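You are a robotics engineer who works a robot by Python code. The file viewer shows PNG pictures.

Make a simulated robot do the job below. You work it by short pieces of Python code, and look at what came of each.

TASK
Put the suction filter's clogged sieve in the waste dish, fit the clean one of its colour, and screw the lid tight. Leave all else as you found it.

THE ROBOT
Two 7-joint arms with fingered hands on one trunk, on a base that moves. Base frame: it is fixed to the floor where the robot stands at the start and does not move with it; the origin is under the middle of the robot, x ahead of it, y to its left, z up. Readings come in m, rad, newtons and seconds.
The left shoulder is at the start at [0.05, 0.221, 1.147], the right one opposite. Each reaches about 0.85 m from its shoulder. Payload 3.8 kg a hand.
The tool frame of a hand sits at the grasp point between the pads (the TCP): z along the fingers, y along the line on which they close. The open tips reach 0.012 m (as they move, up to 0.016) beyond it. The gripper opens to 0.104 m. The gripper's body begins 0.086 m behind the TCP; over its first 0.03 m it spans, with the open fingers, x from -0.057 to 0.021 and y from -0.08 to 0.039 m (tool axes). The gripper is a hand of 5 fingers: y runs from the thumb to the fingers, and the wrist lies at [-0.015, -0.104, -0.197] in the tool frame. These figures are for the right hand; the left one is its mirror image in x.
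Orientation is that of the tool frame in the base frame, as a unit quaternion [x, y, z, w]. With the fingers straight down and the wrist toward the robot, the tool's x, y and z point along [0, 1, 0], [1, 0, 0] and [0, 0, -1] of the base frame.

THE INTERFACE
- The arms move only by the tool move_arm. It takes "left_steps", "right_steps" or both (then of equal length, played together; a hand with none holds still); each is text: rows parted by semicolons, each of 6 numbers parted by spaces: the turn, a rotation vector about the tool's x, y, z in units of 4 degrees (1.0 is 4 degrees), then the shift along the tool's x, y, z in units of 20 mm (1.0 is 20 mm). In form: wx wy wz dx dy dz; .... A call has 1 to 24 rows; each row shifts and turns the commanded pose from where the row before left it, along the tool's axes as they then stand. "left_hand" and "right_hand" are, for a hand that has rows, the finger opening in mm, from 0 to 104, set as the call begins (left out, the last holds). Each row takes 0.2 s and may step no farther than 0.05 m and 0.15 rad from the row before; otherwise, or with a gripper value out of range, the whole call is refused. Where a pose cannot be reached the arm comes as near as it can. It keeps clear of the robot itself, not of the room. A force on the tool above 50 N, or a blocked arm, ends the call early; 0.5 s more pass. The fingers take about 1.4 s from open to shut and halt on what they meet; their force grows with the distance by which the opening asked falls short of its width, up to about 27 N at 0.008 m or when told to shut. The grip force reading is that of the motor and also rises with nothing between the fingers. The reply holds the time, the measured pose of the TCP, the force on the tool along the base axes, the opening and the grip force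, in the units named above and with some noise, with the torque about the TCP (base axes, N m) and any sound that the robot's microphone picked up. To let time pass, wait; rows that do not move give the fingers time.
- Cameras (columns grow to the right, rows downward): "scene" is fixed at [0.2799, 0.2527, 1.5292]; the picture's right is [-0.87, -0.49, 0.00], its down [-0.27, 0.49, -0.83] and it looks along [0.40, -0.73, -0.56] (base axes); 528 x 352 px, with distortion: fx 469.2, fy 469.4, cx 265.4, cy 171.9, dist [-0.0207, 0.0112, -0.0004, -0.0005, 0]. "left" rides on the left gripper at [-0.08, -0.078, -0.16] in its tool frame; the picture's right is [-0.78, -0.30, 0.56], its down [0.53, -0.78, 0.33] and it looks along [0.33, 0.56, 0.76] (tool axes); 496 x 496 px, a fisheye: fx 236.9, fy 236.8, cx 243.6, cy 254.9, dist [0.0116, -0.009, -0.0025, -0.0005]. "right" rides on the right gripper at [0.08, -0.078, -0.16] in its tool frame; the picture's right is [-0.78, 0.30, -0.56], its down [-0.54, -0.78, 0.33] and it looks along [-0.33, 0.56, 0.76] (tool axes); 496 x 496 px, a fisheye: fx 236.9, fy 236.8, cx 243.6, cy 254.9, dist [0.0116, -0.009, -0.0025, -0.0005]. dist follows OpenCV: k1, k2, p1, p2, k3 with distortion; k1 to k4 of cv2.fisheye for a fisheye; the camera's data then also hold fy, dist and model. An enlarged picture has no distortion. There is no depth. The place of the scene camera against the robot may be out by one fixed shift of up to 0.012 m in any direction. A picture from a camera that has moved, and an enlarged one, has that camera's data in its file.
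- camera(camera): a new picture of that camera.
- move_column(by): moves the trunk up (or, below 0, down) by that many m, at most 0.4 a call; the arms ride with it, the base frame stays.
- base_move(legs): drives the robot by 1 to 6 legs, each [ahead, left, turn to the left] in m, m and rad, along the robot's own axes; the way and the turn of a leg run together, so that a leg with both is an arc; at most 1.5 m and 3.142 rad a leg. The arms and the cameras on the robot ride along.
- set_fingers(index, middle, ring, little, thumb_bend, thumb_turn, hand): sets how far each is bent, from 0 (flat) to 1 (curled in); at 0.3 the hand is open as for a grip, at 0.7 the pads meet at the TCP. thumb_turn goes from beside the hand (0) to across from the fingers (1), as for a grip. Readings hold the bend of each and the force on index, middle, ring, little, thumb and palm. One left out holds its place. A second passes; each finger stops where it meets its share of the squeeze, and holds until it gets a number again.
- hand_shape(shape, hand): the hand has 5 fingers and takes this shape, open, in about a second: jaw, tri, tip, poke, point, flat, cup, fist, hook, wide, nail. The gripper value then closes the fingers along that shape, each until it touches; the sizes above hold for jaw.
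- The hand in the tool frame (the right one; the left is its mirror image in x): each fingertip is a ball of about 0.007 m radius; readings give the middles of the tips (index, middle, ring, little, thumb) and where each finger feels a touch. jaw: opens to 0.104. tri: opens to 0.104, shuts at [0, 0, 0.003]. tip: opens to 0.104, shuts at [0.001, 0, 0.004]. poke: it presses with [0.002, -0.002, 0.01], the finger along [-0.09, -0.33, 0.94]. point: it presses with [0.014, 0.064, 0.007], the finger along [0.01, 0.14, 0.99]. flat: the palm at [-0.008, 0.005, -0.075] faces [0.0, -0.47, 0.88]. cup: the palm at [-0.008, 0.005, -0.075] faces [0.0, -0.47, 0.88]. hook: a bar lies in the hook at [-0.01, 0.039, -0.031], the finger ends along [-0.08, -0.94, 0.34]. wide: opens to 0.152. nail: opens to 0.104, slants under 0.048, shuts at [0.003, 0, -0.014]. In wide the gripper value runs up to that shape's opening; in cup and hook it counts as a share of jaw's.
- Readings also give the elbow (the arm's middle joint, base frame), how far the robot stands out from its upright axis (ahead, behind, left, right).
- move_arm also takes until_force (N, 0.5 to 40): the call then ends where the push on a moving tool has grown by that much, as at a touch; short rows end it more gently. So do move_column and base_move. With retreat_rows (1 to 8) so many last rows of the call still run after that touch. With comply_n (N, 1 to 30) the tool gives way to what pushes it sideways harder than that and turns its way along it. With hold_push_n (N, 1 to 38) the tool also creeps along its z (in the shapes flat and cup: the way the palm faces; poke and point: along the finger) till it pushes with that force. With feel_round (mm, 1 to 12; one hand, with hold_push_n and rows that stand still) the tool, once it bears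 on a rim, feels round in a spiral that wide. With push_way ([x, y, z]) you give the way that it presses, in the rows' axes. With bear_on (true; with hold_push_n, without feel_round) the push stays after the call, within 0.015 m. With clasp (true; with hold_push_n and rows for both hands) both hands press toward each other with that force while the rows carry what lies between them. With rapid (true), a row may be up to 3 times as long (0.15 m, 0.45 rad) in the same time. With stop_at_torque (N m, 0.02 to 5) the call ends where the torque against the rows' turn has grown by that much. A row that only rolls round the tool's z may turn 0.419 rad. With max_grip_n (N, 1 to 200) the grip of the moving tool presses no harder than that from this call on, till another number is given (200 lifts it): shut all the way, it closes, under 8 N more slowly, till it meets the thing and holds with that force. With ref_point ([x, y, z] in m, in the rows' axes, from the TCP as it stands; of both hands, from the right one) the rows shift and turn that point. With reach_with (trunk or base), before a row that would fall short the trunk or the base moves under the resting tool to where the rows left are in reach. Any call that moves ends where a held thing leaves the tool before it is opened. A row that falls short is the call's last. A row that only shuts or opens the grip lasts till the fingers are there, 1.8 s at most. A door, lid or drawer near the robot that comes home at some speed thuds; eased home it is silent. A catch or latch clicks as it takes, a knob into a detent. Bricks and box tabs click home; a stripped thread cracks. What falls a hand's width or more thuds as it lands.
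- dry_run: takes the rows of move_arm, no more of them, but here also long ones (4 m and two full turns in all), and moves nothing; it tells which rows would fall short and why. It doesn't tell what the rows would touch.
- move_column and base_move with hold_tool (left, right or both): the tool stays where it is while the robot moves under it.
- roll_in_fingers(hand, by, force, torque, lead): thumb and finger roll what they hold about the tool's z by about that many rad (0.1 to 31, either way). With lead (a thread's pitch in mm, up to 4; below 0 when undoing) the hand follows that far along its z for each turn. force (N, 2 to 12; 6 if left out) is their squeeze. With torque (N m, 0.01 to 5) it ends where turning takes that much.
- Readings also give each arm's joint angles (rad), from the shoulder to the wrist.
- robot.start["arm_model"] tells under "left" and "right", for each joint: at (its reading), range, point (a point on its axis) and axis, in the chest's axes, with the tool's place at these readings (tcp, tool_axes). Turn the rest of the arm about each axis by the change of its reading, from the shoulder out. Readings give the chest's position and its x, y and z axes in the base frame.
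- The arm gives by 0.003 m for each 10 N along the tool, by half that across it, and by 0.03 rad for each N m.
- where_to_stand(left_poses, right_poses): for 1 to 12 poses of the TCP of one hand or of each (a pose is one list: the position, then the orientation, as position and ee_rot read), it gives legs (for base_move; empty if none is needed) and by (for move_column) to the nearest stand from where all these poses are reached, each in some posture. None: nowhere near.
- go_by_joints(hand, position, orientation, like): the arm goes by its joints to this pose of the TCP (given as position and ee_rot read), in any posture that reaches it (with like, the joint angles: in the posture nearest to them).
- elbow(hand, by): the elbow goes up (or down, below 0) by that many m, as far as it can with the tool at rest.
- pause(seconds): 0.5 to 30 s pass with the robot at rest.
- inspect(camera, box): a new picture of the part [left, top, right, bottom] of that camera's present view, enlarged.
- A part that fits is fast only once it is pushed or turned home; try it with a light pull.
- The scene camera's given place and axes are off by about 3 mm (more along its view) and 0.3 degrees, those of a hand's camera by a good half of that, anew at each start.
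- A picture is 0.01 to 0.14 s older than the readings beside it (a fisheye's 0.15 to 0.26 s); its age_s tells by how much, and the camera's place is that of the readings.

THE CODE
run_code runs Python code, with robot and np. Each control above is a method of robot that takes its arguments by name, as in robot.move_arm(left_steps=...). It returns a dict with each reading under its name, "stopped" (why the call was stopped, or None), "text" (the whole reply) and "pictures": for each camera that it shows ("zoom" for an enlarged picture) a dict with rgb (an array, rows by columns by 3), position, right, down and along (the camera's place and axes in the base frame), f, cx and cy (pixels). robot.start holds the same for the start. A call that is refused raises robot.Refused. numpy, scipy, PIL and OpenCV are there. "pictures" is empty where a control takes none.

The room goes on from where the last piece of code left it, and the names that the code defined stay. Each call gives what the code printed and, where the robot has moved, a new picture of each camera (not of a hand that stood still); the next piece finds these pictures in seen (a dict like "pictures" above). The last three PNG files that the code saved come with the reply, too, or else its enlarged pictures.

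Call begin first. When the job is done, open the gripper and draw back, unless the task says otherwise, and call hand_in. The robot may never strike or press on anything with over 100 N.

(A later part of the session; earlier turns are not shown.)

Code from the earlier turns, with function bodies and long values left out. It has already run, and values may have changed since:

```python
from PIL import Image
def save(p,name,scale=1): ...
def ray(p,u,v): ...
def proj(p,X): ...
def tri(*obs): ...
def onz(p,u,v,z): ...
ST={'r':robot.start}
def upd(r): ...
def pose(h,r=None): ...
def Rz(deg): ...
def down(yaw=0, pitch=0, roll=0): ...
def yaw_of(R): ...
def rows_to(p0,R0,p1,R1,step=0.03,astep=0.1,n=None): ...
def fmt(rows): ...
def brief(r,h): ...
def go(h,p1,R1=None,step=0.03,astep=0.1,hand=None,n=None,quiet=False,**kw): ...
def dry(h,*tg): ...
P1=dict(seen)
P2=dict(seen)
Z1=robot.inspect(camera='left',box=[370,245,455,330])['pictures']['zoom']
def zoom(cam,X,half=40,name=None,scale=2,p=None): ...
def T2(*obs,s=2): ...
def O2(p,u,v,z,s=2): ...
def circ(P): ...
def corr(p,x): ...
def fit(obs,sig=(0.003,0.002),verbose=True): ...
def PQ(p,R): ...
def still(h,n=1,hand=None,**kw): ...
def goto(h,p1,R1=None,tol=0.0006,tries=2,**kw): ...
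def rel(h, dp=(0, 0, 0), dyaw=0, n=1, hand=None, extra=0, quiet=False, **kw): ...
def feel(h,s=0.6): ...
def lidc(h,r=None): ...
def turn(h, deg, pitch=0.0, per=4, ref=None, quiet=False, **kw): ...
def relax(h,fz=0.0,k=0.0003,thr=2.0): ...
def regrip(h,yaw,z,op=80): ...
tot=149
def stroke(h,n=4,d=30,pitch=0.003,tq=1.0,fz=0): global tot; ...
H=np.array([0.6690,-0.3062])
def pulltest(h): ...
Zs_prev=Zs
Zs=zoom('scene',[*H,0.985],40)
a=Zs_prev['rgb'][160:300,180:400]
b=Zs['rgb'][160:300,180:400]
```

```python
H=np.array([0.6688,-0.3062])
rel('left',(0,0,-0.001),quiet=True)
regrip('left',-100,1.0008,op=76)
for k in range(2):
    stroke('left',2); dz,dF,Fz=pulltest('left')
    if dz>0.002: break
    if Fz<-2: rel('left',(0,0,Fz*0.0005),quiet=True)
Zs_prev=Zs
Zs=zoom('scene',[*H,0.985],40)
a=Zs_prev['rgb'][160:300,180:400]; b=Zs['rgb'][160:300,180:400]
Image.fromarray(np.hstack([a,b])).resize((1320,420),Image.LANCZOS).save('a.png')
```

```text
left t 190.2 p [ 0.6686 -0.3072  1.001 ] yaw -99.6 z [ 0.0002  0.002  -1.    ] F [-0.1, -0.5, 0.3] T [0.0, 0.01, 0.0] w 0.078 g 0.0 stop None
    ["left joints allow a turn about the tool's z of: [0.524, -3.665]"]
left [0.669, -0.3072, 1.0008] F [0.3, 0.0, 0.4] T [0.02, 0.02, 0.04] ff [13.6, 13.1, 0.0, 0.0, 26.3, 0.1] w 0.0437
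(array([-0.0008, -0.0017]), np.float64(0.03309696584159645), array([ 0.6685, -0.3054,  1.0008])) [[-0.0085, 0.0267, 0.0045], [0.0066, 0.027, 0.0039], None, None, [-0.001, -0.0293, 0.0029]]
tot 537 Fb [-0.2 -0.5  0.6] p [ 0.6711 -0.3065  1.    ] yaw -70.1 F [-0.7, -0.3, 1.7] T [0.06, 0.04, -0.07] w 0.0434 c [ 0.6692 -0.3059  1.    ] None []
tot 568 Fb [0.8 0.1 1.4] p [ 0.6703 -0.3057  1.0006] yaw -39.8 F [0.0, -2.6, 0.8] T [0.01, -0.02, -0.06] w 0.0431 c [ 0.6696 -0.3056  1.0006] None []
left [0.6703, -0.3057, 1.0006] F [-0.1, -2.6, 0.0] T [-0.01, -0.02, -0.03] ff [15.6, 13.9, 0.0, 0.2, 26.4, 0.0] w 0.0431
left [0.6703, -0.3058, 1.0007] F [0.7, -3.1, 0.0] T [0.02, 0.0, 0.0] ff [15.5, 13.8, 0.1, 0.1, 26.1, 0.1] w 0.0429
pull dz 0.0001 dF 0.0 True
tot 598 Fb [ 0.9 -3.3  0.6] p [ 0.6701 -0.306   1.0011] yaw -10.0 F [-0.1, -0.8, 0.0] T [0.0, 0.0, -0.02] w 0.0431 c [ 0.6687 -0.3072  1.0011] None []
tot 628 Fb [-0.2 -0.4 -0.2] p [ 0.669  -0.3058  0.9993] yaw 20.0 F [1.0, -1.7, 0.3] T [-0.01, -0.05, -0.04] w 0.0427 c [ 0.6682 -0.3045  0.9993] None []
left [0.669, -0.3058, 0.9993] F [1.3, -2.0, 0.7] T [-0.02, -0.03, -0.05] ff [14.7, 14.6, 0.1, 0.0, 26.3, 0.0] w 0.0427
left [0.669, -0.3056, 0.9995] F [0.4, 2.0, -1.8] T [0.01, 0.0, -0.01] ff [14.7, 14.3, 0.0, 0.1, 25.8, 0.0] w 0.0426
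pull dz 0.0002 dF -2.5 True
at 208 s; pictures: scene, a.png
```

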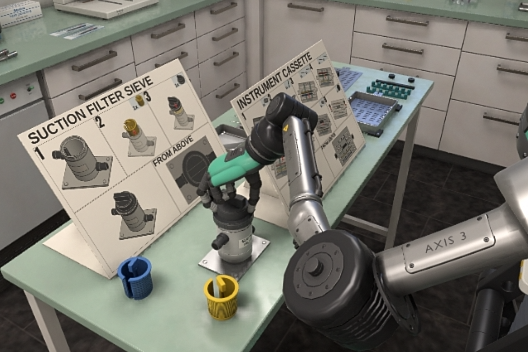

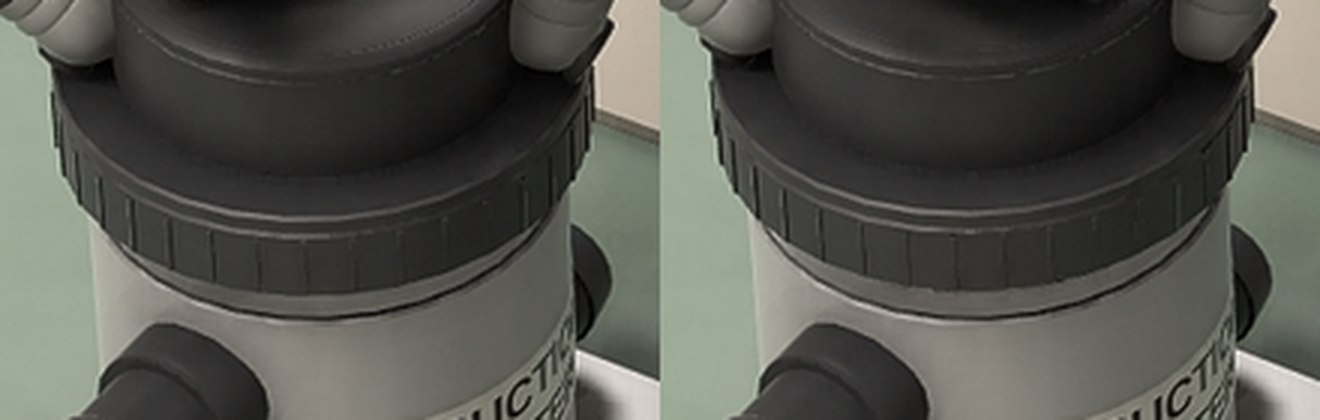

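```python
rel('left',(0,0,-0.001),quiet=True)
regrip('left',-100,1.0015,op=76)
for k in range(2):
    stroke('left',2); dz,dF,Fz=pulltest('left')
    if dz>0.002: break
    if Fz<-2: rel('left',(0,0,Fz*0.0005),quiet=True)
Zs_prev=Zs
Zs=zoom('scene',[*H,0.985],40)
a=Zs_prev['rgb'][160:300,180:400]; b=Zs['rgb'][160:300,180:400]
Image.fromarray(np.hstack([a,b])).resize((1320,420),Image.LANCZOS).save('a.png')
```

```text
left t 216.2 p [ 0.6679 -0.3048  1.0015] yaw -100.3 z [-0.0002 -0.002  -1.    ] F [-0.4, -0.5, 0.3] T [-0.01, 0.03, 0.0] w 0.0769 g 0.0 stop None
    ["left joints allow a turn about the tool's z of: [0.524, -3.665]"]
left [0.6682, -0.3048, 1.0013] F [1.8, 0.4, -0.8] T [0.04, -0.02, -0.01] ff [13.1, 13.6, 0.0, 0.0, 26.3, 0.0] w 0.045
(array([0.0008, 0.0007]), np.float64(0.03302799667780807), array([ 0.6688, -0.3056,  1.0013])) [[-0.0082, 0.0284, 0.004], [0.0069, 0.0289, 0.0043], None, None, [-0.0006, -0.0264, 0.0036]]
tot 658 Fb [ 1.4  0.1 -0.3] p [ 0.6681 -0.3066  1.0022] yaw -70.4 F [2.3, 1.1, 0.5] T [-0.01, -0.02, -0.03] w 0.0441 c [ 0.669  -0.3072  1.0022] None []
tot 688 Fb [2.7 1.1 1.2] p [ 0.6677 -0.3066  1.0022] yaw -40.4 F [1.1, 0.8, -0.1] T [0.01, -0.02, -0.01] w 0.0439 c [ 0.6686 -0.3065  1.0022] None []
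left [0.6676, -0.3066, 1.0023] F [1.9, 1.6, 0.0] T [0.04, -0.06, 0.05] ff [14.0, 12.6, 0.0, 0.0, 25.5, 0.0] w 0.0433
left [0.6677, -0.3066, 1.0025] F [1.6, 3.0, -1.4] T [-0.01, -0.06, 0.03] ff [13.1, 13.0, 0.0, 0.1, 25.6, 0.0] w 0.0432
pull dz 0.0002 dF -1.4 True
tot 718 Fb [ 0.4  3.3 -0.2] p [ 0.668  -0.3072  1.0028] yaw -10.3 F [0.1, -0.6, -1.1] T [-0.01, -0.05, -0.02] w 0.043 c [ 0.6685 -0.3072  1.0028] None []
tot 748 Fb [-0.2 -0.2 -0.8] p [ 0.668  -0.3077  1.003 ] yaw 19.8 F [2.7, 1.2, -0.1] T [0.07, -0.06, -0.01] w 0.0431 c [ 0.6685 -0.3074  1.003 ] None []
left [0.6679, -0.3077, 1.003] F [2.5, -0.4, -1.2] T [0.06, -0.14, -0.02] ff [14.5, 13.6, 0.0, 0.1, 24.8, 0.0] w 0.0431
left [0.6682, -0.307, 1.0034] F [0.6, 0.6, -0.9] T [0.03, -0.07, -0.03] ff [14.3, 13.8, 0.0, 0.0, 24.9, 0.0] w 0.0431
pull dz 0.0004 dF 0.3 True
at 235 s; pictures: scene, a.png
```

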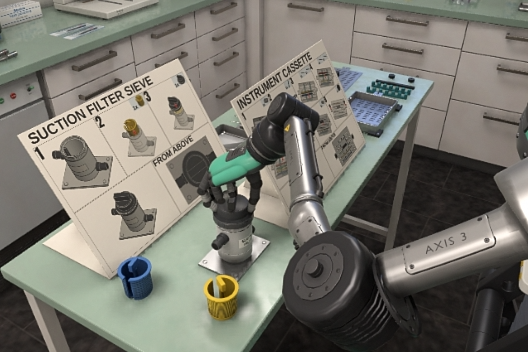

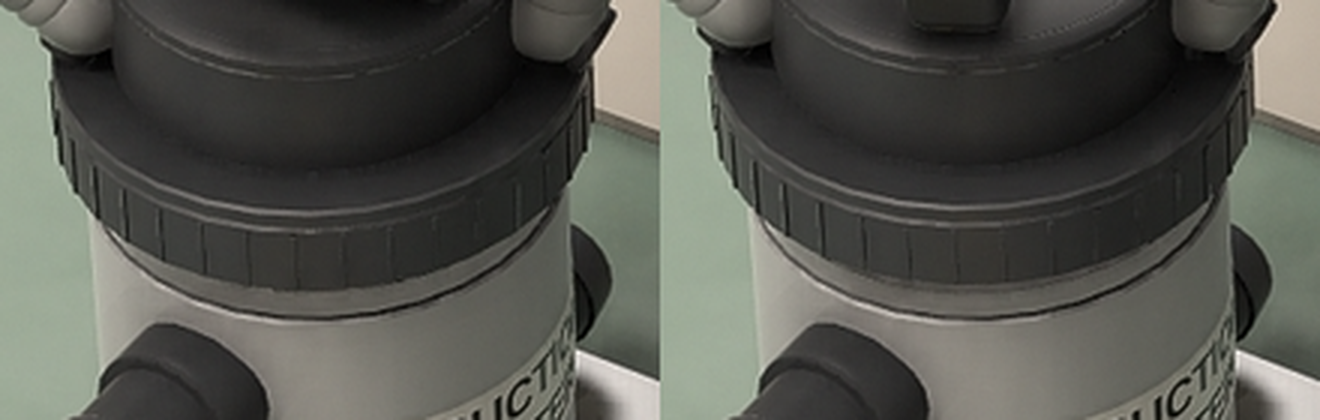

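```python
def pulltest(h,uf=8):
    r0=feel(h); r=rel(h,(0,0,0.006),n=6,until_force=uf,quiet=True); print(r['stopped'],r[h+'_force']); r1=feel(h)
    dz=r1[h+'_position'][2]-r0[h+'_position'][2]; dF=r1[h+'_force'][2]-r0[h+'_force'][2]
    print('pull dz %.4f dF %.1f'%(dz,dF),r['stopped'] is not None)
    return dz,dF,r1[h+'_force'][2]
dz,dF,Fz=pulltest('left')
Zs_prev=Zs
Zs=zoom('scene',[*H,0.985],40)
a=Zs_prev['rgb'][160:300,180:400]; b=Zs['rgb'][160:300,180:400]
Image.fromarray(np.hstack([a,b])).resize((1320,420),Image.LANCZOS).save('a.png')
```

```text
left [0.6682, -0.307, 1.0034] F [2.1, 1.5, -0.5] T [0.04, -0.09, -0.03] ff [14.3, 14.0, 0.0, 0.1, 24.9, 0.1] w 0.0431
stopped in row 6 (left hand): the force on the tool changed by as much as was asked; the commanded pose now lies on the row's line, as far along as the tool got [1.2, -0.7, -4.7]
left [0.6683, -0.3071, 1.0034] F [2.2, 1.1, -2.1] T [0.04, -0.09, 0.06] ff [14.1, 14.1, 0.0, 0.1, 25.3, 0.0] w 0.0429
pull dz 0.0000 dF -1.6 True
at 238 s; pictures: scene, a.png
```

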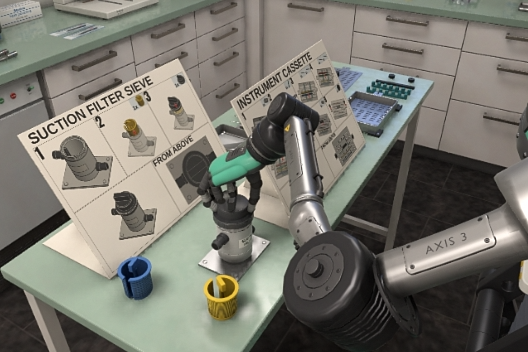

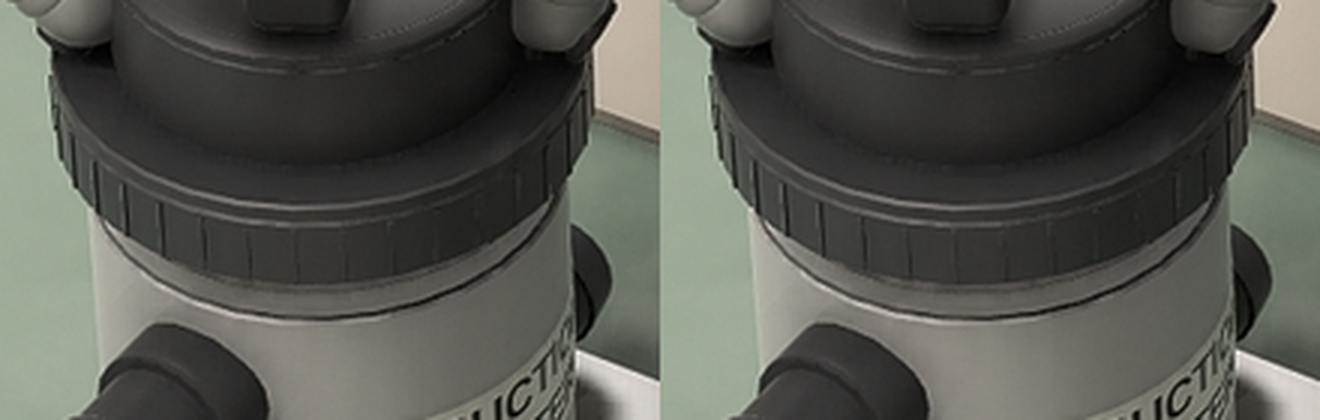

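```python
free=False
for s in range(3):
    regrip('left',-100,1.0025+0.001*s,op=76)
    for k in range(2):
        stroke('left',2); dz,dF,Fz=pulltest('left',6)
        if dz>0.002: free=True; break
        if Fz<-2: rel('left',(0,0,Fz*0.0005),quiet=True)
    if free: break
print(free,tot)
Zs_prev=Zs
Zs=zoom('scene',[*H,0.985],40)
a=Zs_prev['rgb'][160:300,180:400]; b=Zs['rgb'][160:300,180:400]
Image.fromarray(np.hstack([a,b])).resize((1320,420),Image.LANCZOS).save('a.png')
```

```text
left t 245.7 p [ 0.6702 -0.306   1.0038] yaw -100.0 z [ 0.0002  0.002  -1.    ] F [0.5, -0.4, -0.4] T [-0.02, -0.01, -0.02] w 0.0774 g 0.0 stop None
    ["left joints allow a turn about the tool's z of: [0.524, -3.665]"]
left [0.6703, -0.3063, 1.0036] F [-0.2, -0.1, 0.6] T [0.0, 0.01, -0.05] ff [13.8, 13.2, 0.1, 0.1, 26.9, 0.1] w 0.0434
(array([-0.0021, -0.0002]), np.float64(0.03264295496259693), array([ 0.6683, -0.3058,  1.0036])) [[-0.0077, 0.0269, 0.0046], [0.0078, 0.0273, 0.0034], None, None, [-0.0002, -0.0271, 0.0025]]
tot 778 Fb [ 1.6 -0.5 -1.1] p [ 0.6706 -0.3062  1.0039] yaw -70.0 F [-0.7, 1.0, -0.9] T [-0.01, -0.03, -0.01] w 0.043 c [ 0.6684 -0.3068  1.0039] None []
tot 808 Fb [ 0.  -0.2 -0.5] p [ 0.6703 -0.3057  1.0043] yaw -39.6 F [1.7, -0.3, 0.4] T [-0.03, 0.03, -0.05] w 0.0428 c [ 0.6687 -0.3071  1.0043] None []
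left [0.6703, -0.3058, 1.0043] F [1.7, -0.4, 1.1] T [-0.04, 0.01, 0.0] ff [13.4, 13.8, 0.0, 0.0, 25.5, 0.1] w 0.0428
stopped in row 6 (left hand): the force on the tool changed by as much as was asked; the commanded pose now lies on the row's line, as far along as the tool got [1.0, -1.8, -1.4]
left [0.67, -0.3058, 1.0048] F [1.0, -2.0, -1.6] T [-0.03, -0.07, 0.03] ff [14.4, 14.9, 0.0, 0.0, 25.2, 0.0] w 0.0426
pull dz 0.0005 dF -2.7 True
tot 838 Fb [ 0.9 -2.3 -1.2] p [ 0.67   -0.306   1.0043] yaw -9.8 F [2.0, -1.8, -0.4] T [-0.01, 0.0, -0.04] w 0.0423 c [ 0.6695 -0.3057  1.0043] None []
tot 868 Fb [ 2.6 -2.  -0.3] p [ 0.6687 -0.3055  1.0031] yaw 20.0 F [2.9, -0.3, 0.6] T [0.01, -0.01, -0.01] w 0.0424 c [ 0.6679 -0.3055  1.0031] None []
left [0.6686, -0.3051, 1.0031] F [3.5, 0.1, -0.1] T [0.01, -0.03, -0.04] ff [14.8, 14.2, 0.0, 0.1, 25.1, 0.0] w 0.0424
stopped in row 6 (left hand): the force on the tool changed by as much as was asked; the commanded pose now lies on the row's line, as far along as the tool got [2.3, -0.7, -0.1]
left [0.6689, -0.3055, 1.004] F [2.4, 0.3, -0.5] T [0.04, -0.03, -0.01] ff [14.7, 14.9, 0.0, 0.0, 26.0, 0.0] w 0.0426
pull dz 0.0009 dF -0.4 True
left t 274.0 p [ 0.669  -0.3063  1.0041] yaw -100.2 z [ 0.004  -0.0004 -1.    ] F [-0.3, 0.4, 0.4] T [0.0, 0.02, -0.02] w 0.0772 g 0.1 stop None
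    ["left joints allow a turn about the tool's z of: [0.524, -3.665]"]
left [0.6692, -0.3064, 1.0033] F [0.7, -1.1, 0.1] T [0.02, 0.0, 0.0] ff [14.8, 12.8, 0.0, 0.0, 27.1, 0.1] w 0.0437
(array([ 0.0009, -0.0007]), np.float64(0.032789310977105766), array([ 0.6702, -0.3059,  1.0033])) [[-0.0087, 0.0273, 0.0037], [0.0067, 0.0264, 0.0042], None, None, [-0.0005, -0.0297, 0.0025]]
tot 898 Fb [0.3 0.1 0.4] p [ 0.6694 -0.3066  1.0035] yaw -70.2 F [2.1, 0.1, -0.3] T [0.01, -0.01, -0.02] w 0.0434 c [ 0.6688 -0.3059  1.0035] None []
tot 928 Fb [ 3.5 -0.5 -0.2] p [ 0.6682 -0.3055  1.0041] yaw -40.4 F [4.1, -0.6, 0.0] T [0.01, 0.01, -0.01] w 0.043 c [ 0.6663 -0.3077  1.0041] None []
left [0.6682, -0.3055, 1.0041] F [3.9, -0.4, -0.6] T [0.01, 0.05, -0.04] ff [15.0, 14.0, 0.0, 0.0, 25.4, 0.0] w 0.043
stopped in row 6 (left hand): the force on the tool changed by as much as was asked; the commanded pose now lies on the row's line, as far along as the tool got [3.3, -0.7, -0.5]
left [0.668, -0.3053, 1.0042] F [4.4, -2.2, -0.6] T [0.04, -0.01, -0.04] ff [15.0, 14.0, 0.0, 0.0, 25.3, 0.1] w 0.043
pull dz 0.0001 dF 0.0 True
tot 958 Fb [ 5.4 -0.9 -1.1] p [ 0.6696 -0.3062  1.0043] yaw -10.2 F [3.2, -1.8, -1.8] T [-0.02, 0.03, -0.03] w 0.0432 c [ 0.6692 -0.3063  1.0043] None []
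tot 988 Fb [ 2.2 -1.9 -1. ] p [ 0.6699 -0.3066  1.0043] yaw 19.5 F [1.7, -2.9, -0.1] T [-0.01, 0.01, -0.04] w 0.0428 c [ 0.6697 -0.3069  1.0043] None []
left [0.6699, -0.3066, 1.0043] F [1.8, -1.9, 0.9] T [-0.01, -0.01, -0.07] ff [14.1, 13.9, 0.0, 0.1, 25.9, 0.0] w 0.0428
stopped in row 5 (left hand): the force on the tool changed by as much as was asked; the commanded pose now lies on the row's line, as far along as the tool got [-0.4, -1.7, -1.9]
left [0.67, -0.3064, 1.0046] F [0.0, -1.8, -1.8] T [0.01, -0.07, 0.0] ff [13.6, 12.9, 0.0, 0.0, 25.7, 0.0] w 0.0428
pull dz 0.0003 dF -2.7 True
left t 300.9 p [ 0.6688 -0.3058  1.0041] yaw -99.8 z [ 0.0018 -0.0022 -1.    ] F [-0.5, -0.3, -0.3] T [0.01, -0.01, -0.03] w 0.0755 g 0.0 stop None
    ["left joints allow a turn about the tool's z of: [0.524, -3.665]"]
left [0.6688, -0.3059, 1.004] F [0.1, -1.4, -0.2] T [0.01, -0.04, 0.01] ff [12.6, 12.9, 0.0, 0.0, 25.0, 0.1] w 0.0446
(array([-0.0012,  0.    ]), np.float64(0.03256595062012819), array([ 0.6676, -0.3057,  1.004 ])) [[-0.008, 0.0284, 0.0042], [0.0086, 0.0277, 0.0035], None, None, [-0.0004, -0.0284, 0.0033]]
tot 1017 Fb [ 0.6 -0.7 -0.6] p [ 0.668  -0.306   1.0047] yaw -70.1 F [0.5, -2.8, -0.1] T [0.09, 0.07, -0.04] w 0.0445 c [ 0.6669 -0.3065  1.0047] None []
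tot 1047 Fb [ 0.1 -3.   0.2] p [ 0.6676 -0.3063  1.0043] yaw -40.2 F [-0.1, -1.9, -1.2] T [-0.03, 0.03, -0.03] w 0.044 c [ 0.6672 -0.3075  1.0043] None []
left [0.6676, -0.3063, 1.0043] F [0.1, -2.8, -1.2] T [-0.03, -0.04, -0.03] ff [13.8, 14.2, 0.0, 0.0, 25.7, 0.0] w 0.044
stopped in row 6 (left hand): the force on the tool changed by as much as was asked; the commanded pose now lies on the row's line, as far along as the tool got [2.0, -1.7, -0.6]
left [0.6674, -0.3062, 1.0045] F [3.0, -1.1, -0.6] T [0.04, 0.01, -0.04] ff [13.8, 14.0, 0.0, 0.0, 24.9, 0.0] w 0.0436
pull dz 0.0002 dF 0.6 True
tot 1077 Fb [ 2.6 -2.2 -0.8] p [ 0.6681 -0.3065  1.0068] yaw -10.0 F [1.6, 0.0, -0.4] T [0.0, -0.02, -0.07] w 0.0431 c [ 0.6691 -0.3061  1.0068] None []
tot 1107 Fb [ 2.4  1.3 -0.8] p [ 0.6686 -0.3062  1.0072] yaw 20.0 F [-0.7, -0.2, -0.2] T [-0.02, 0.02, 0.01] w 0.0434 c [ 0.6691 -0.3049  1.0072] None []
left [0.6684, -0.3063, 1.0073] F [0.9, -0.5, -0.9] T [-0.01, 0.01, 0.01] ff [14.7, 14.1, 0.0, 0.1, 26.8, 0.0] w 0.0434
None [-0.1, 0.9, -1.8]
left [0.6677, -0.3065, 1.0097] F [0.3, 0.3, -0.9] T [0.02, 0.0, 0.0] ff [14.6, 14.2, 0.0, 0.1, 26.9, 0.1] w 0.0434
pull dz 0.0024 dF 0.0 False
True 1107.4848230721277
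at 321 s; pictures: scene, left, a.png
```

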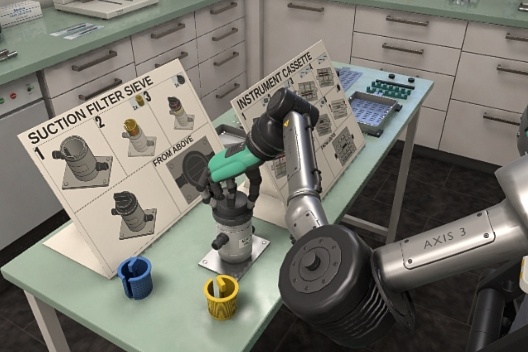

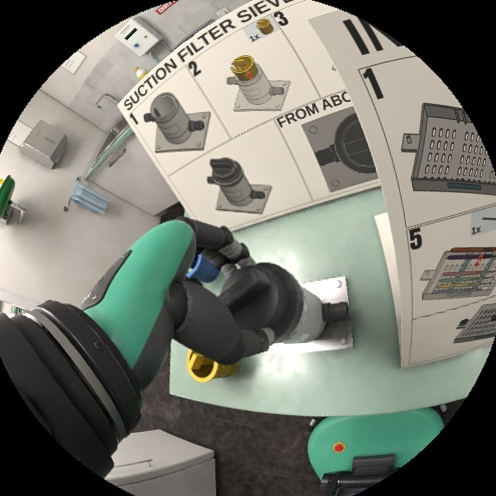

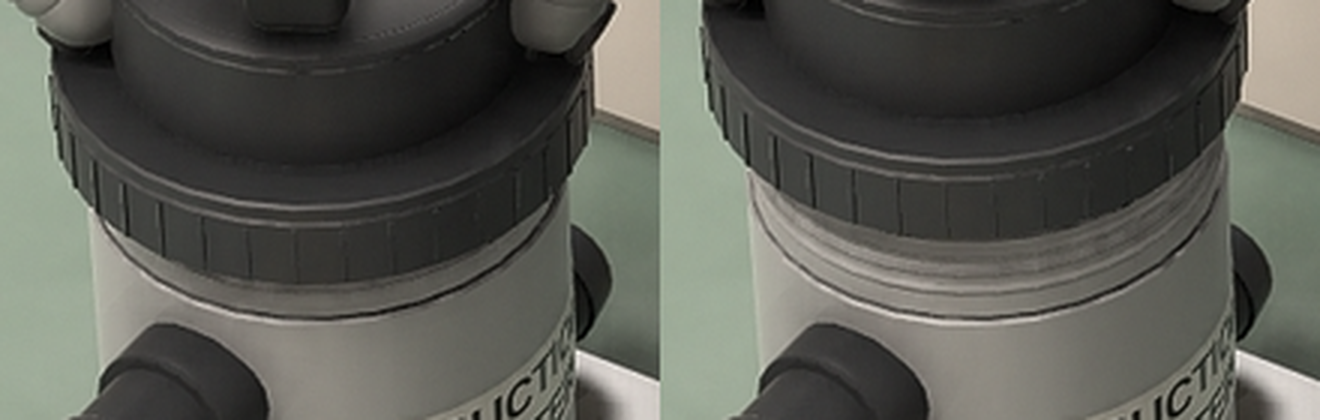

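```python
REF={}
REF['lid_free']=(pose('left'),ST['r']['left_fingertips'])
REF['lidL0']=zoom('left',[*H,0.98],75); REF['lidS0']=zoom('scene',[*H,0.985],40)
r=rel('left',(0,0,0.016),n=8,until_force=6); feel('left')
REF['lid1']=pose('left'); REF['lidL1']=zoom('left',[*H,0.98],75,'a.png'); REF['lidS1']=zoom('scene',[*H,0.985],40,'b.png')
if not r['stopped']:
    r=rel('left',(0,0,0.04),n=8,until_force=6); feel('left')
    REF['lid2']=pose('left'); REF['lidL2']=zoom('left',[*H,0.98],75,'c.png'); REF['lidS2']=zoom('scene',[*H,0.985],40)
```

```text
left t 322.6 p [ 0.6674 -0.3072  1.0274] yaw 20.0 z [ 0.0061 -0.0018 -1.    ] F [-0.2, -0.2, -1.0] T [0.0, -0.02, 0.0] w 0.0434 g 27.3 stop None
    ["left joints allow a turn about the tool's z of: [2.618, -1.571]"]
left [0.6675, -0.3071, 1.0272] F [-0.1, -0.3, -1.2] T [0.02, 0.0, 0.01] ff [14.5, 14.2, 0.0, 0.0, 26.9, 0.0] w 0.0434
left t 325.2 p [ 0.6682 -0.3061  1.0673] yaw 20.0 z [ 0.0061 -0.0018 -1.    ] F [-0.3, -1.0, -0.8] T [-0.03, 0.03, -0.03] w 0.0434 g 26.8 stop None
    ["left joints allow a turn about the tool's z of: [2.793, -1.745]"]
left [0.6682, -0.3061, 1.067] F [0.6, -0.5, -0.3] T [-0.02, 0.01, -0.02] ff [13.9, 14.9, 0.0, 0.0, 26.5, 0.0] w 0.0429
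at 326 s; pictures: scene, left, a.png, b.png, c.png
```

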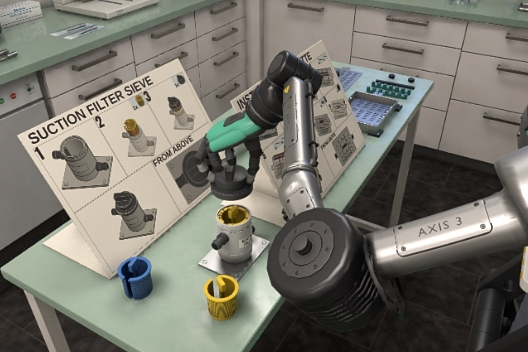

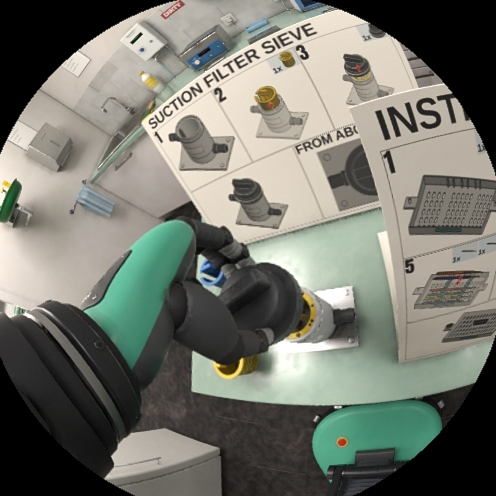

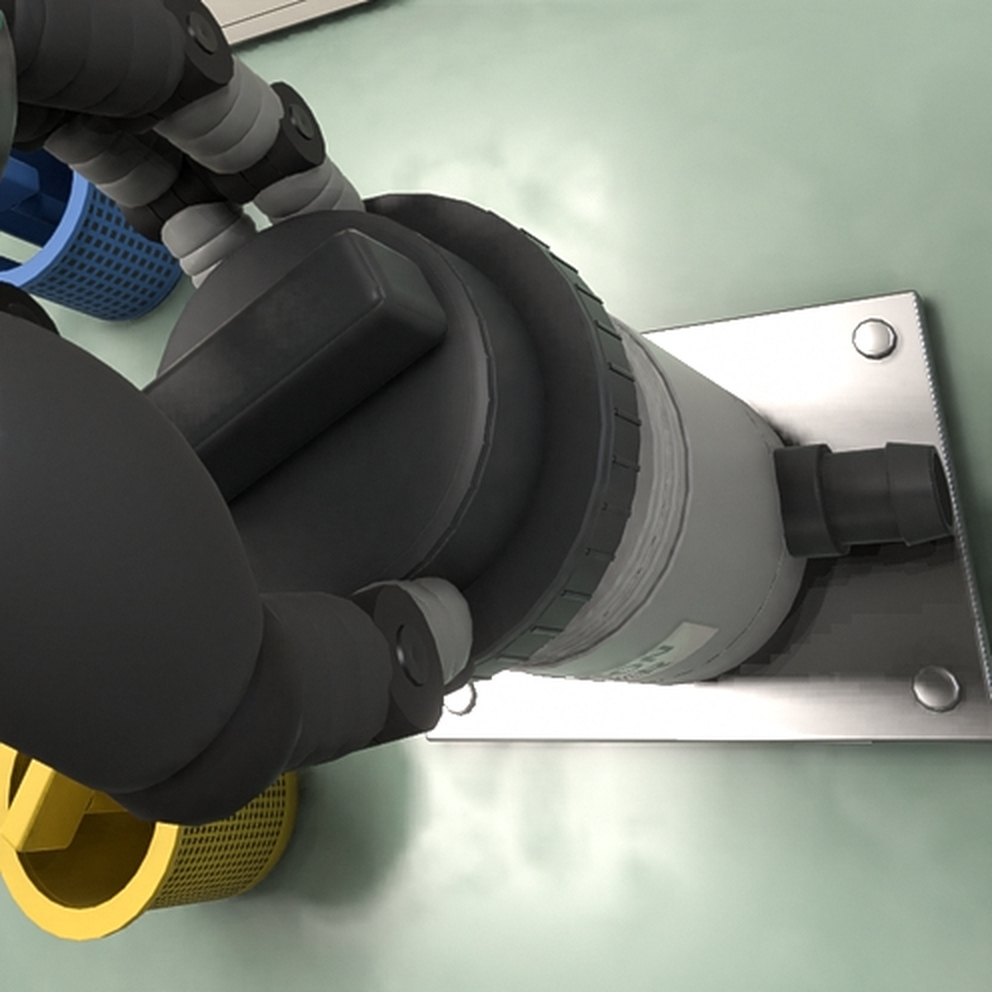

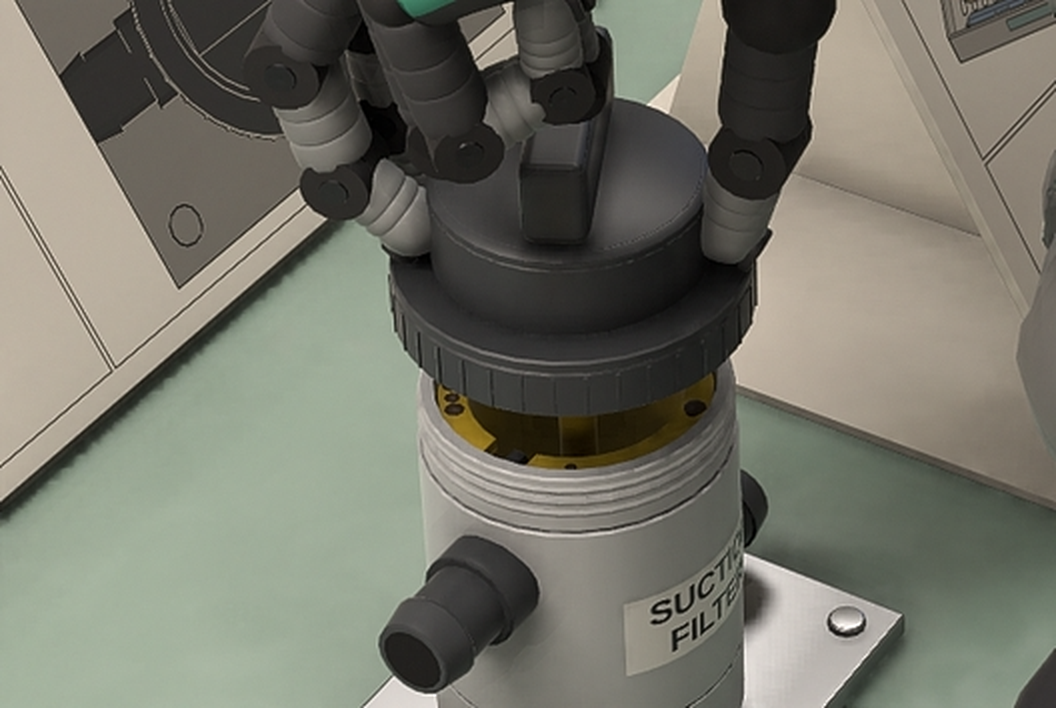

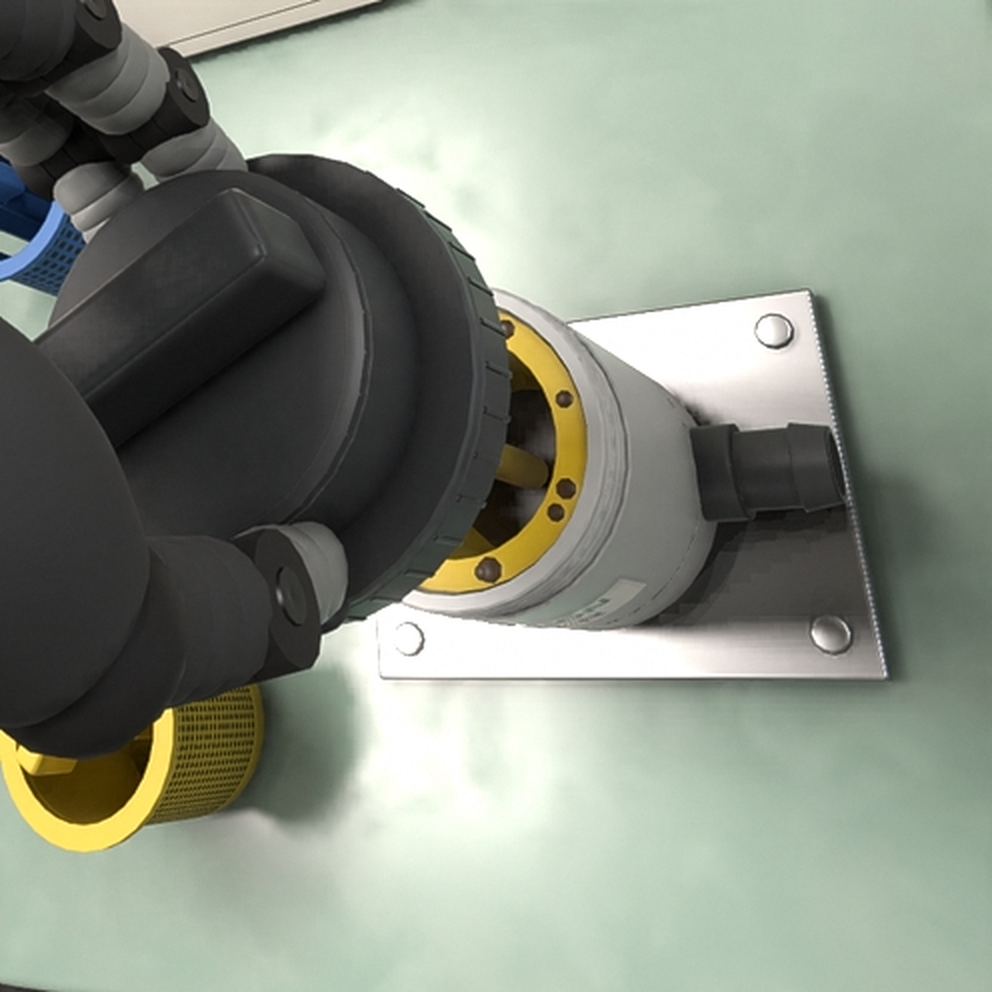

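```python
dry('left',([0.66,-0.28,1.12],down(0)),([0.50,0.0,1.12],down(0)),([0.42,0.06,1.02],down(0)))
r=go('left',[0.66,-0.28,1.12],down(0),step=0.02)
r=go('left',[0.50,0.0,1.12],down(0),step=0.02)
r=go('left',[0.42,0.06,1.02],down(0),step=0.02); print(r['left_elbow'],r['stands out'])
SH0=zoom('scene',[*H,0.975],30,'a.png')
```

```text
every row is in reach
left fingertips at the last pose, as now bent (base frame): [[0.452, 0.05, 1.017], [0.452, 0.068, 1.017], [0.416, 0.084, 1.087], [0.415, 0.096, 1.092], [0.388, 0.06, 1.018]]
left t 327.1 p [ 0.6602 -0.2807  1.1213] yaw -0.2 z [ 0.0014 -0.0014 -1.    ] F [-0.4, -0.5, -0.4] T [-0.02, 0.04, 0.01] w 0.0429 g 27.4 stop None
    ["left joints allow a turn about the tool's z of: [2.793, -2.443]"]
left t 330.9 p [0.4974 0.0001 1.1208] yaw 0.0 z [ 0.0014 -0.0014 -1.    ] F [-0.6, -0.1, -0.7] T [-0.02, 0.02, -0.02] w 0.043 g 26.8 stop None
    ["left joints allow a turn about the tool's z of: [0.175, -1.396]"]
left t 333.0 p [0.4205 0.0596 1.0198] yaw 0.5 z [-0.0014  0.0014 -1.    ] F [-0.1, -0.3, -0.4] T [-0.02, 0.01, 0.02] w 0.0435 g 27.0 stop None
    ["left joints allow a turn about the tool's z of: [5.411, -2.269]"]
[0.086, 0.1355, 1.4442] [0.467, 0.333, 0.554, 0.573]
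at 333 s; pictures: scene, left, a.png
```

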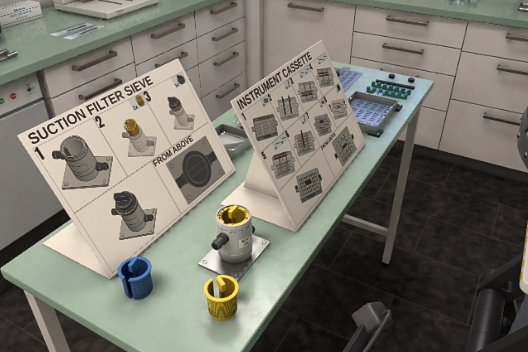

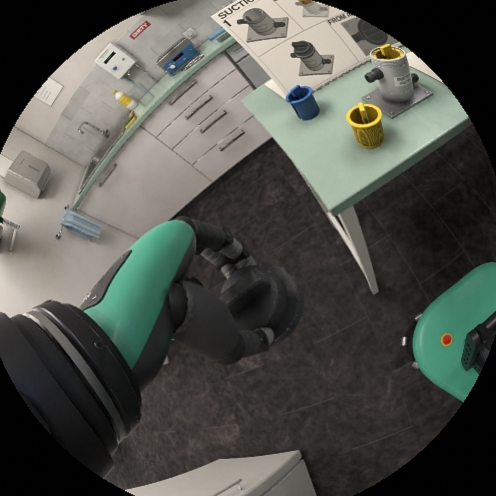

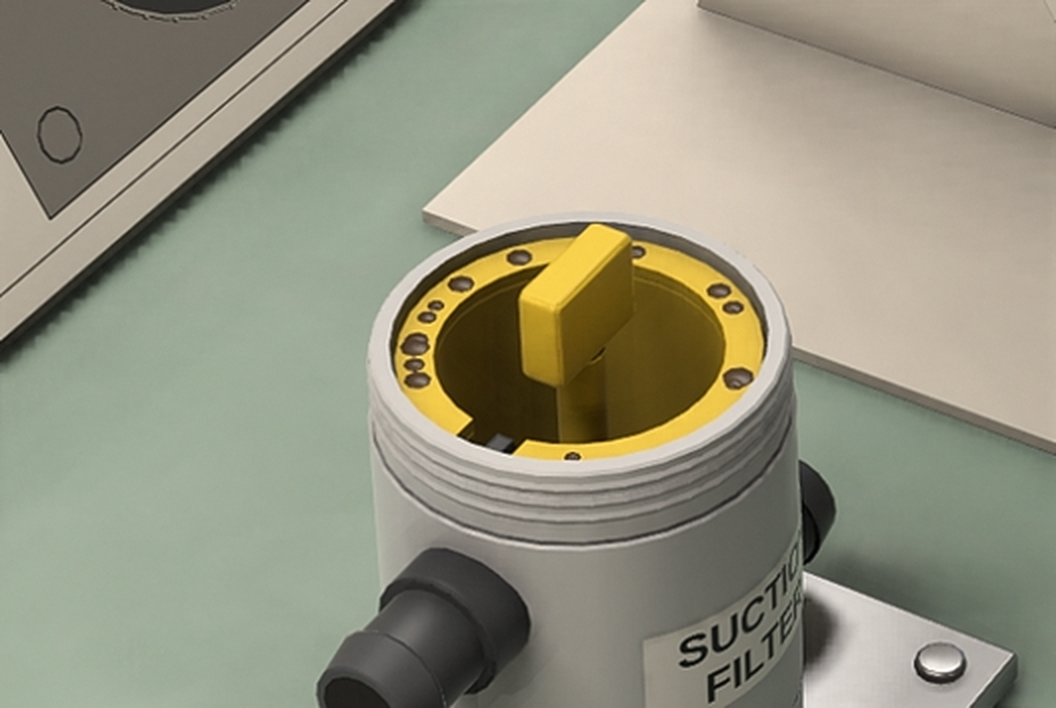

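```python
r=upd(robot.base_move(legs=[[0.15,0,0],[0,0,0.524]])); print(r['text'])
```

```text
t: 336.5
left_position: [0.3265, 0.1405, 1.0198]
left_ee_rot: [0.494, 0.869, 0.0, -0.002]
left_force: [-0.4, -0.9, -1.2]
left_wrist_torque: [0.0, 0.04, -0.01]
left_width: 0.0431
left_grip_force: 27.0
left_shape: tri
left_bend: [0.51, 0.51, 1.0, 1.0, 0.55, 1.0]
left_finger forces: [13.3, 13.0, 0.0, 0.0, 25.9, 0.0]
left_fingertips: [[-0.0093, 0.0324, 0.0039], [0.0095, 0.0305, 0.004], [0.0248, -0.0044, -0.0656], [0.0369, -0.005, -0.0712], [0.0004, -0.0321, 0.0036]]
left_touch: [[-0.0078, 0.0285, 0.0039], [0.0079, 0.0277, 0.0037], -, -, [-0.0008, -0.0276, 0.0037]]
left_joint angles: [0.702, 2.059, -1.456, 2.346, 0.511, -0.325, 1.136]
left_elbow: [-0.0023, 0.0381, 1.4455]
right_position: [0.8647, -0.5442, 1.3723]
right_ee_rot: [0.495, 0.869, 0.0, 0.0]
right_force: [-0.5, -0.5, -0.5]
right_wrist_torque: [-0.01, -0.02, 0.0]
right_width: 0.1037
right_grip_force: 0.1
right_shape: jaw
right_bend: [0.3, 0.3, 0.3, 0.3, 0.3, 0.97]
right_finger forces: [0.0, 0.0, 0.0, 0.0, 0.1, 0.1]
right_fingertips: [[0.0063, 0.0576, 0.0023], [-0.0116, 0.059, 0.0041], [-0.0276, 0.0588, 0.0002], [-0.0432, 0.0568, -0.0184], [0.0, -0.0588, 0.002]]
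right_joint angles: [0.6, 1.386, 0.183, 1.833, 1.426, -1.749, 0.227]
right_elbow: [0.6122, -0.7635, 1.334]
trunk travel left (down, up): [-0.427, 0.029]
robot x, y, heading: [0.301, -0.3532, 0.531]
stands out: [0.468, 0.378, 0.554, 0.573]
chest position: [0.2753, -0.3706, 1.3581]
chest axes: [[0.861, 0.5086, -0.0032], [-0.5086, 0.861, 0.0001], [0.0028, 0.0016, 1.0]]
at 336 s; pictures: scene, right, left
```

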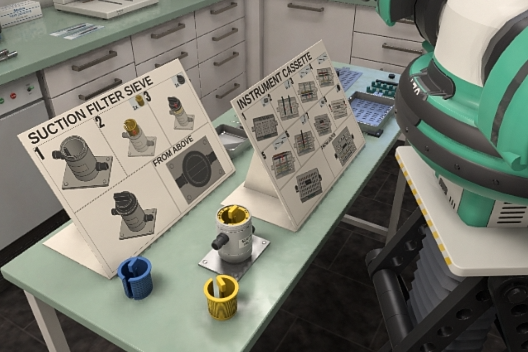

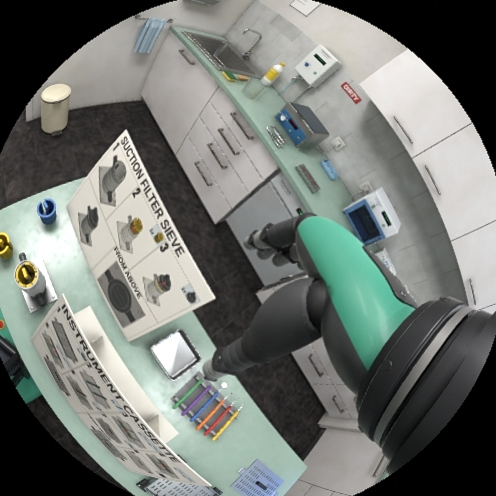

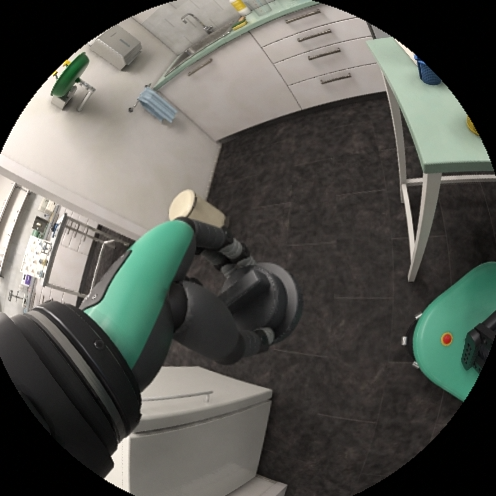

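```python
P3=dict(seen); R3=seen['right']
print('card2 top left',tri((R3,64,294),(P1['left'],301,268),(P2['left'],350,391),(P1['right'],62,136)))
print('card2 top right',tri((R3,216,488),(P1['left'],473,152),(P1['right'],224,243)))
print('card1 top right',tri((R3,216,303),(P1['left'],304,155),(P2['left'],337,241),(P1['right'],169,116)))
print('card1 bottom right',onz(R3,131,340,0.888))
ZD=zoom('right',[0.915,-0.652,0.9],45,'a.png')
for yw in (30,50,70):
    dry('right',([0.912,-0.655,1.25],down(yw)),([0.912,-0.655,1.1],down(yw)),([0.912,-0.655,0.945],down(yw)))
```

```text
card2 top left (array([ 0.7389, -0.4293,  1.1498]), [0.0049, 0.0048, 0.0124, 0.0148])
card2 top right (array([ 0.7367, -0.8422,  1.1522]), [0.0068, 0.0045, 0.0023])
card1 top right (array([ 0.9625, -0.5593,  1.1554]), [0.0048, 0.0034, 0.0011, 0.002])
card1 bottom right [ 0.8313 -0.554   0.888 ]
every row is in reach
right fingertips at the last pose, as now bent (base frame): [[0.959, -0.621, 0.942], [0.968, -0.635, 0.941], [0.977, -0.65, 0.945], [0.983, -0.664, 0.964], [0.861, -0.685, 0.944]]
every row is in reach
right fingertips at the last pose, as now bent (base frame): [[0.944, -0.607, 0.942], [0.958, -0.617, 0.941], [0.971, -0.628, 0.945], [0.981, -0.639, 0.964], [0.874, -0.7, 0.944]]
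every row is in reach
right fingertips at the last pose, as now bent (base frame): [[0.926, -0.599, 0.942], [0.942, -0.603, 0.941], [0.958, -0.609, 0.945], [0.972, -0.616, 0.964], [0.891, -0.711, 0.944]]
at 336 s; pictures: scene, a.png
```

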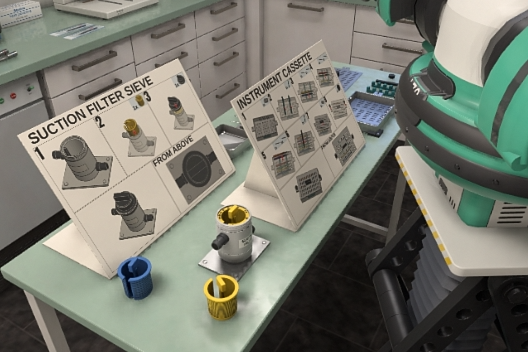

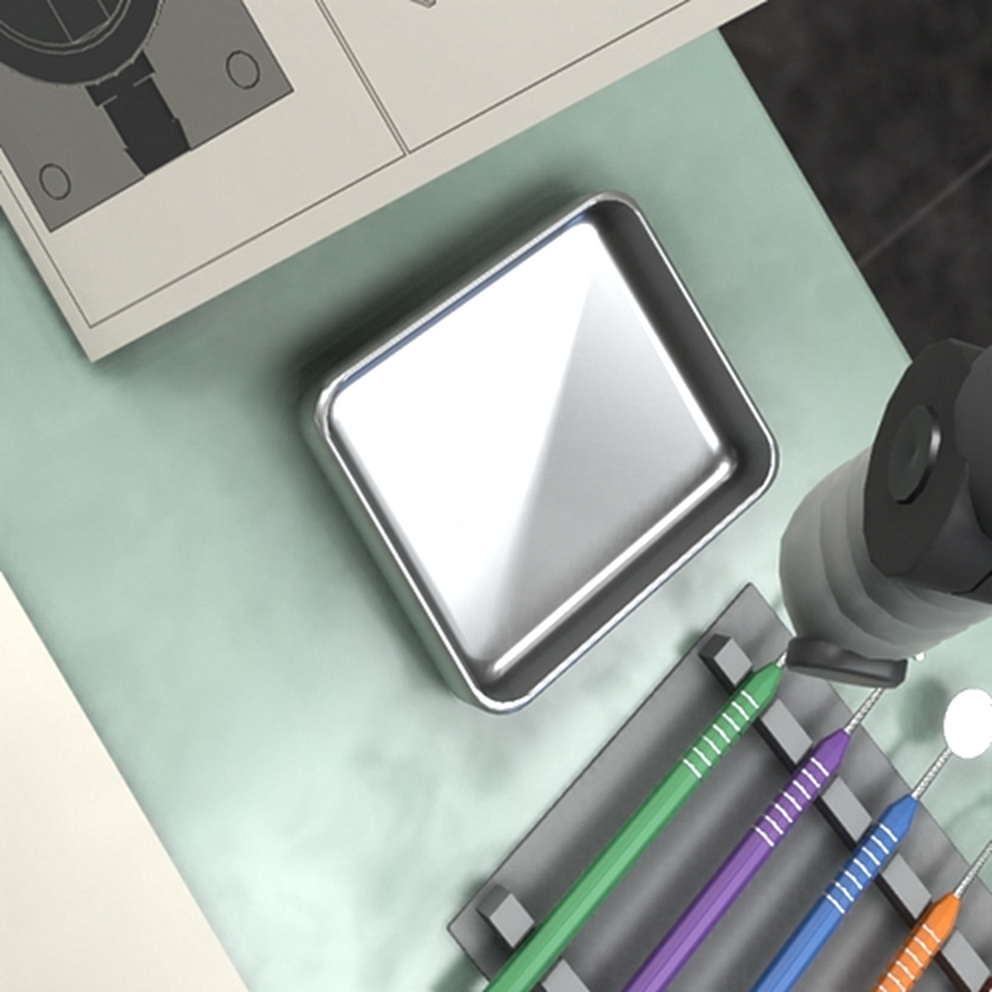

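```python
cs=[tri((Z1,a/1.5,b/1.5),(ZD,c/2,d/2)) for a,b,c,d in [(85,340,612,194),(270,209,775,465),(502,350,502,710),(272,492,320,410)]]
for c in cs: print(c)
print(np.mean([c[0] for c in cs],0))
def segd(a,b,c,d):
    t=np.linspace(0,1,60)[:,None]; A=a+(b-a)*t; B=c+(d-c)*t
    return np.linalg.norm(A[:,None]-B[None],axis=2).min()
C2=[np.array(x) for x in ([0.739,-0.425,1.152],[0.739,-0.845,1.152],[0.58,-0.42,0.89],[0.58,-0.845,0.89])]
C1=[np.array(x) for x in ([0.962,-0.557,1.156],[0.955,-0.13,1.156],[0.828,-0.555,0.89],[0.823,-0.135,0.89])]
def clear(h,r=None):
    r=r or ST['r']; p,R=pose(h,r); s=1 if h=='right' else -1
    w=p+R.apply([-0.015*s,-0.104,-0.197]); e=np.array(r[h+'_elbow']); cam=p+R.apply([0.08*s,-0.078,-0.16]); palm=p+R.apply([-0.018*s,0,-0.08])
    out={}
    for nm,(a,b) in dict(fore=(e,w),cam=(w,cam),hand=(w,palm)).items():
        out[nm]=[round(float(min(segd(a,b,C[0],C[1]),segd(a,b,C[0],C[2]),segd(a,b,C[1],C[3]))),3) for C in (C2,C1)]
    print('   elbow',e,'wrist',w,out); return out
r=upd(robot.hand_shape(shape='tip',hand='right')); print(r['right_fingertips'])
r=go('right',[0.912,-0.655,1.27],down(70),hand=30); clear('right'); print(r['right_fingertips'])
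for z in (1.18,1.1,1.05):
    r=go('right',[0.912,-0.655,z],down(70)); o=clear('right')
    if o['fore'][0]<0.11: break
```

```text
(array([ 0.9561, -0.5983,  0.9258]), [0.0008, 0.0008])
(array([ 0.9535, -0.6959,  0.9324]), [0.0005, 0.0005])
(array([ 0.8567, -0.6955,  0.9306]), [0.0007, 0.0007])
(array([ 0.8558, -0.5973,  0.9366]), [0.0005, 0.0005])
[ 0.9055 -0.6468  0.9313]
[[-0.0009, 0.058, 0.0027], [-0.0092, -0.0043, -0.0456], [-0.0246, -0.0069, -0.0522], [-0.0365, -0.009, -0.0563], [0.0, -0.0588, 0.002]]
right t 339.4 p [ 0.91   -0.6542  1.2727] yaw 70.0 z [ 0.  0. -1.] F [-0.4, -0.9, 0.3] T [0.03, -0.01, 0.03] w 0.0321 g 0.0 stop None
    ["right joints allow a turn about the tool's z of: [4.014, -0.524]"]
   elbow [ 0.607  -0.7616  1.2989] wrist [ 0.8885 -0.757   1.4697] {'fore': [0.194, 0.367], 'cam': [0.289, 0.347], 'hand': [0.275, 0.225]}
[[0.0001, 0.0223, 0.0039], [-0.0099, -0.0045, -0.0476], [-0.0254, -0.007, -0.0552], [-0.0362, -0.0085, -0.0622], [0.0002, -0.0226, 0.0034]]
right t 340.7 p [ 0.9126 -0.6575  1.1771] yaw 70.0 z [-0.002   0.0003 -1.    ] F [0.7, 0.3, 0.8] T [0.0, -0.02, 0.02] w 0.0322 g 0.0 stop None
    ["right joints allow a turn about the tool's z of: [2.443, -0.698]"]
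   elbow [ 0.5908 -0.7521  1.2407] wrist [ 0.8914 -0.7604  1.3741] {'fore': [0.141, 0.305], 'cam': [0.199, 0.278], 'hand': [0.218, 0.15]}
right t 341.9 p [ 0.9141 -0.6552  1.101 ] yaw 70.0 z [-0.002   0.0003 -1.    ] F [-0.7, 0.0, -0.1] T [-0.02, 0.02, -0.03] w 0.0322 g 0.0 stop None
    ["right joints allow a turn about the tool's z of: [2.443, -0.873]"]
   elbow [ 0.5781 -0.7406  1.2078] wrist [ 0.8929 -0.7581  1.298 ] {'fore': [0.098, 0.256], 'cam': [0.132, 0.233], 'hand': [0.192, 0.112]}
at 342 s; pictures: scene, right
```

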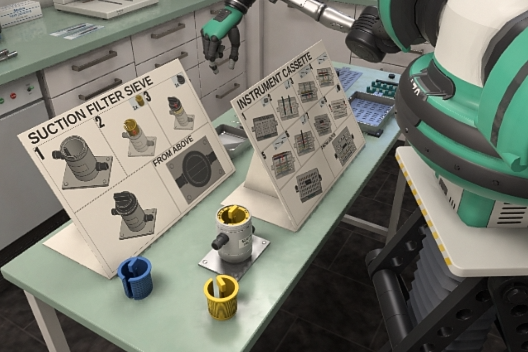

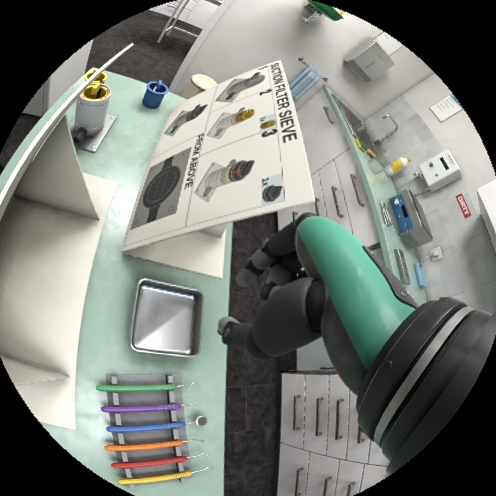

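```python
r=upd(robot.elbow(hand='right',by=0.25)); brief(r,'right'); clear('right'); print(r['right_joint angles'])
upd(robot.pause(seconds=0.5))
ZD2=zoom('right',[0.912,-0.652,0.9],55,'a.png')
```

```text
right t 343.9 p [ 0.9137 -0.6553  1.1011] yaw 70.0 z [-0.002   0.0003 -1.    ] F [0.4, -0.3, 0.1] T [0.01, 0.0, -0.04] w 0.0322 g 0.0 stop None
    ['right hand out of reach, approached as far as the arm can: row 1']
   elbow [ 0.5714 -0.7926  1.3356] wrist [ 0.8925 -0.7582  1.2981] {'fore': [0.163, 0.256], 'cam': [0.132, 0.233], 'hand': [0.191, 0.112]}
[-0.988, 1.438, 0.897, 1.342, 2.115, -1.159, -1.178]
at 344 s; pictures: scene, a.png
```

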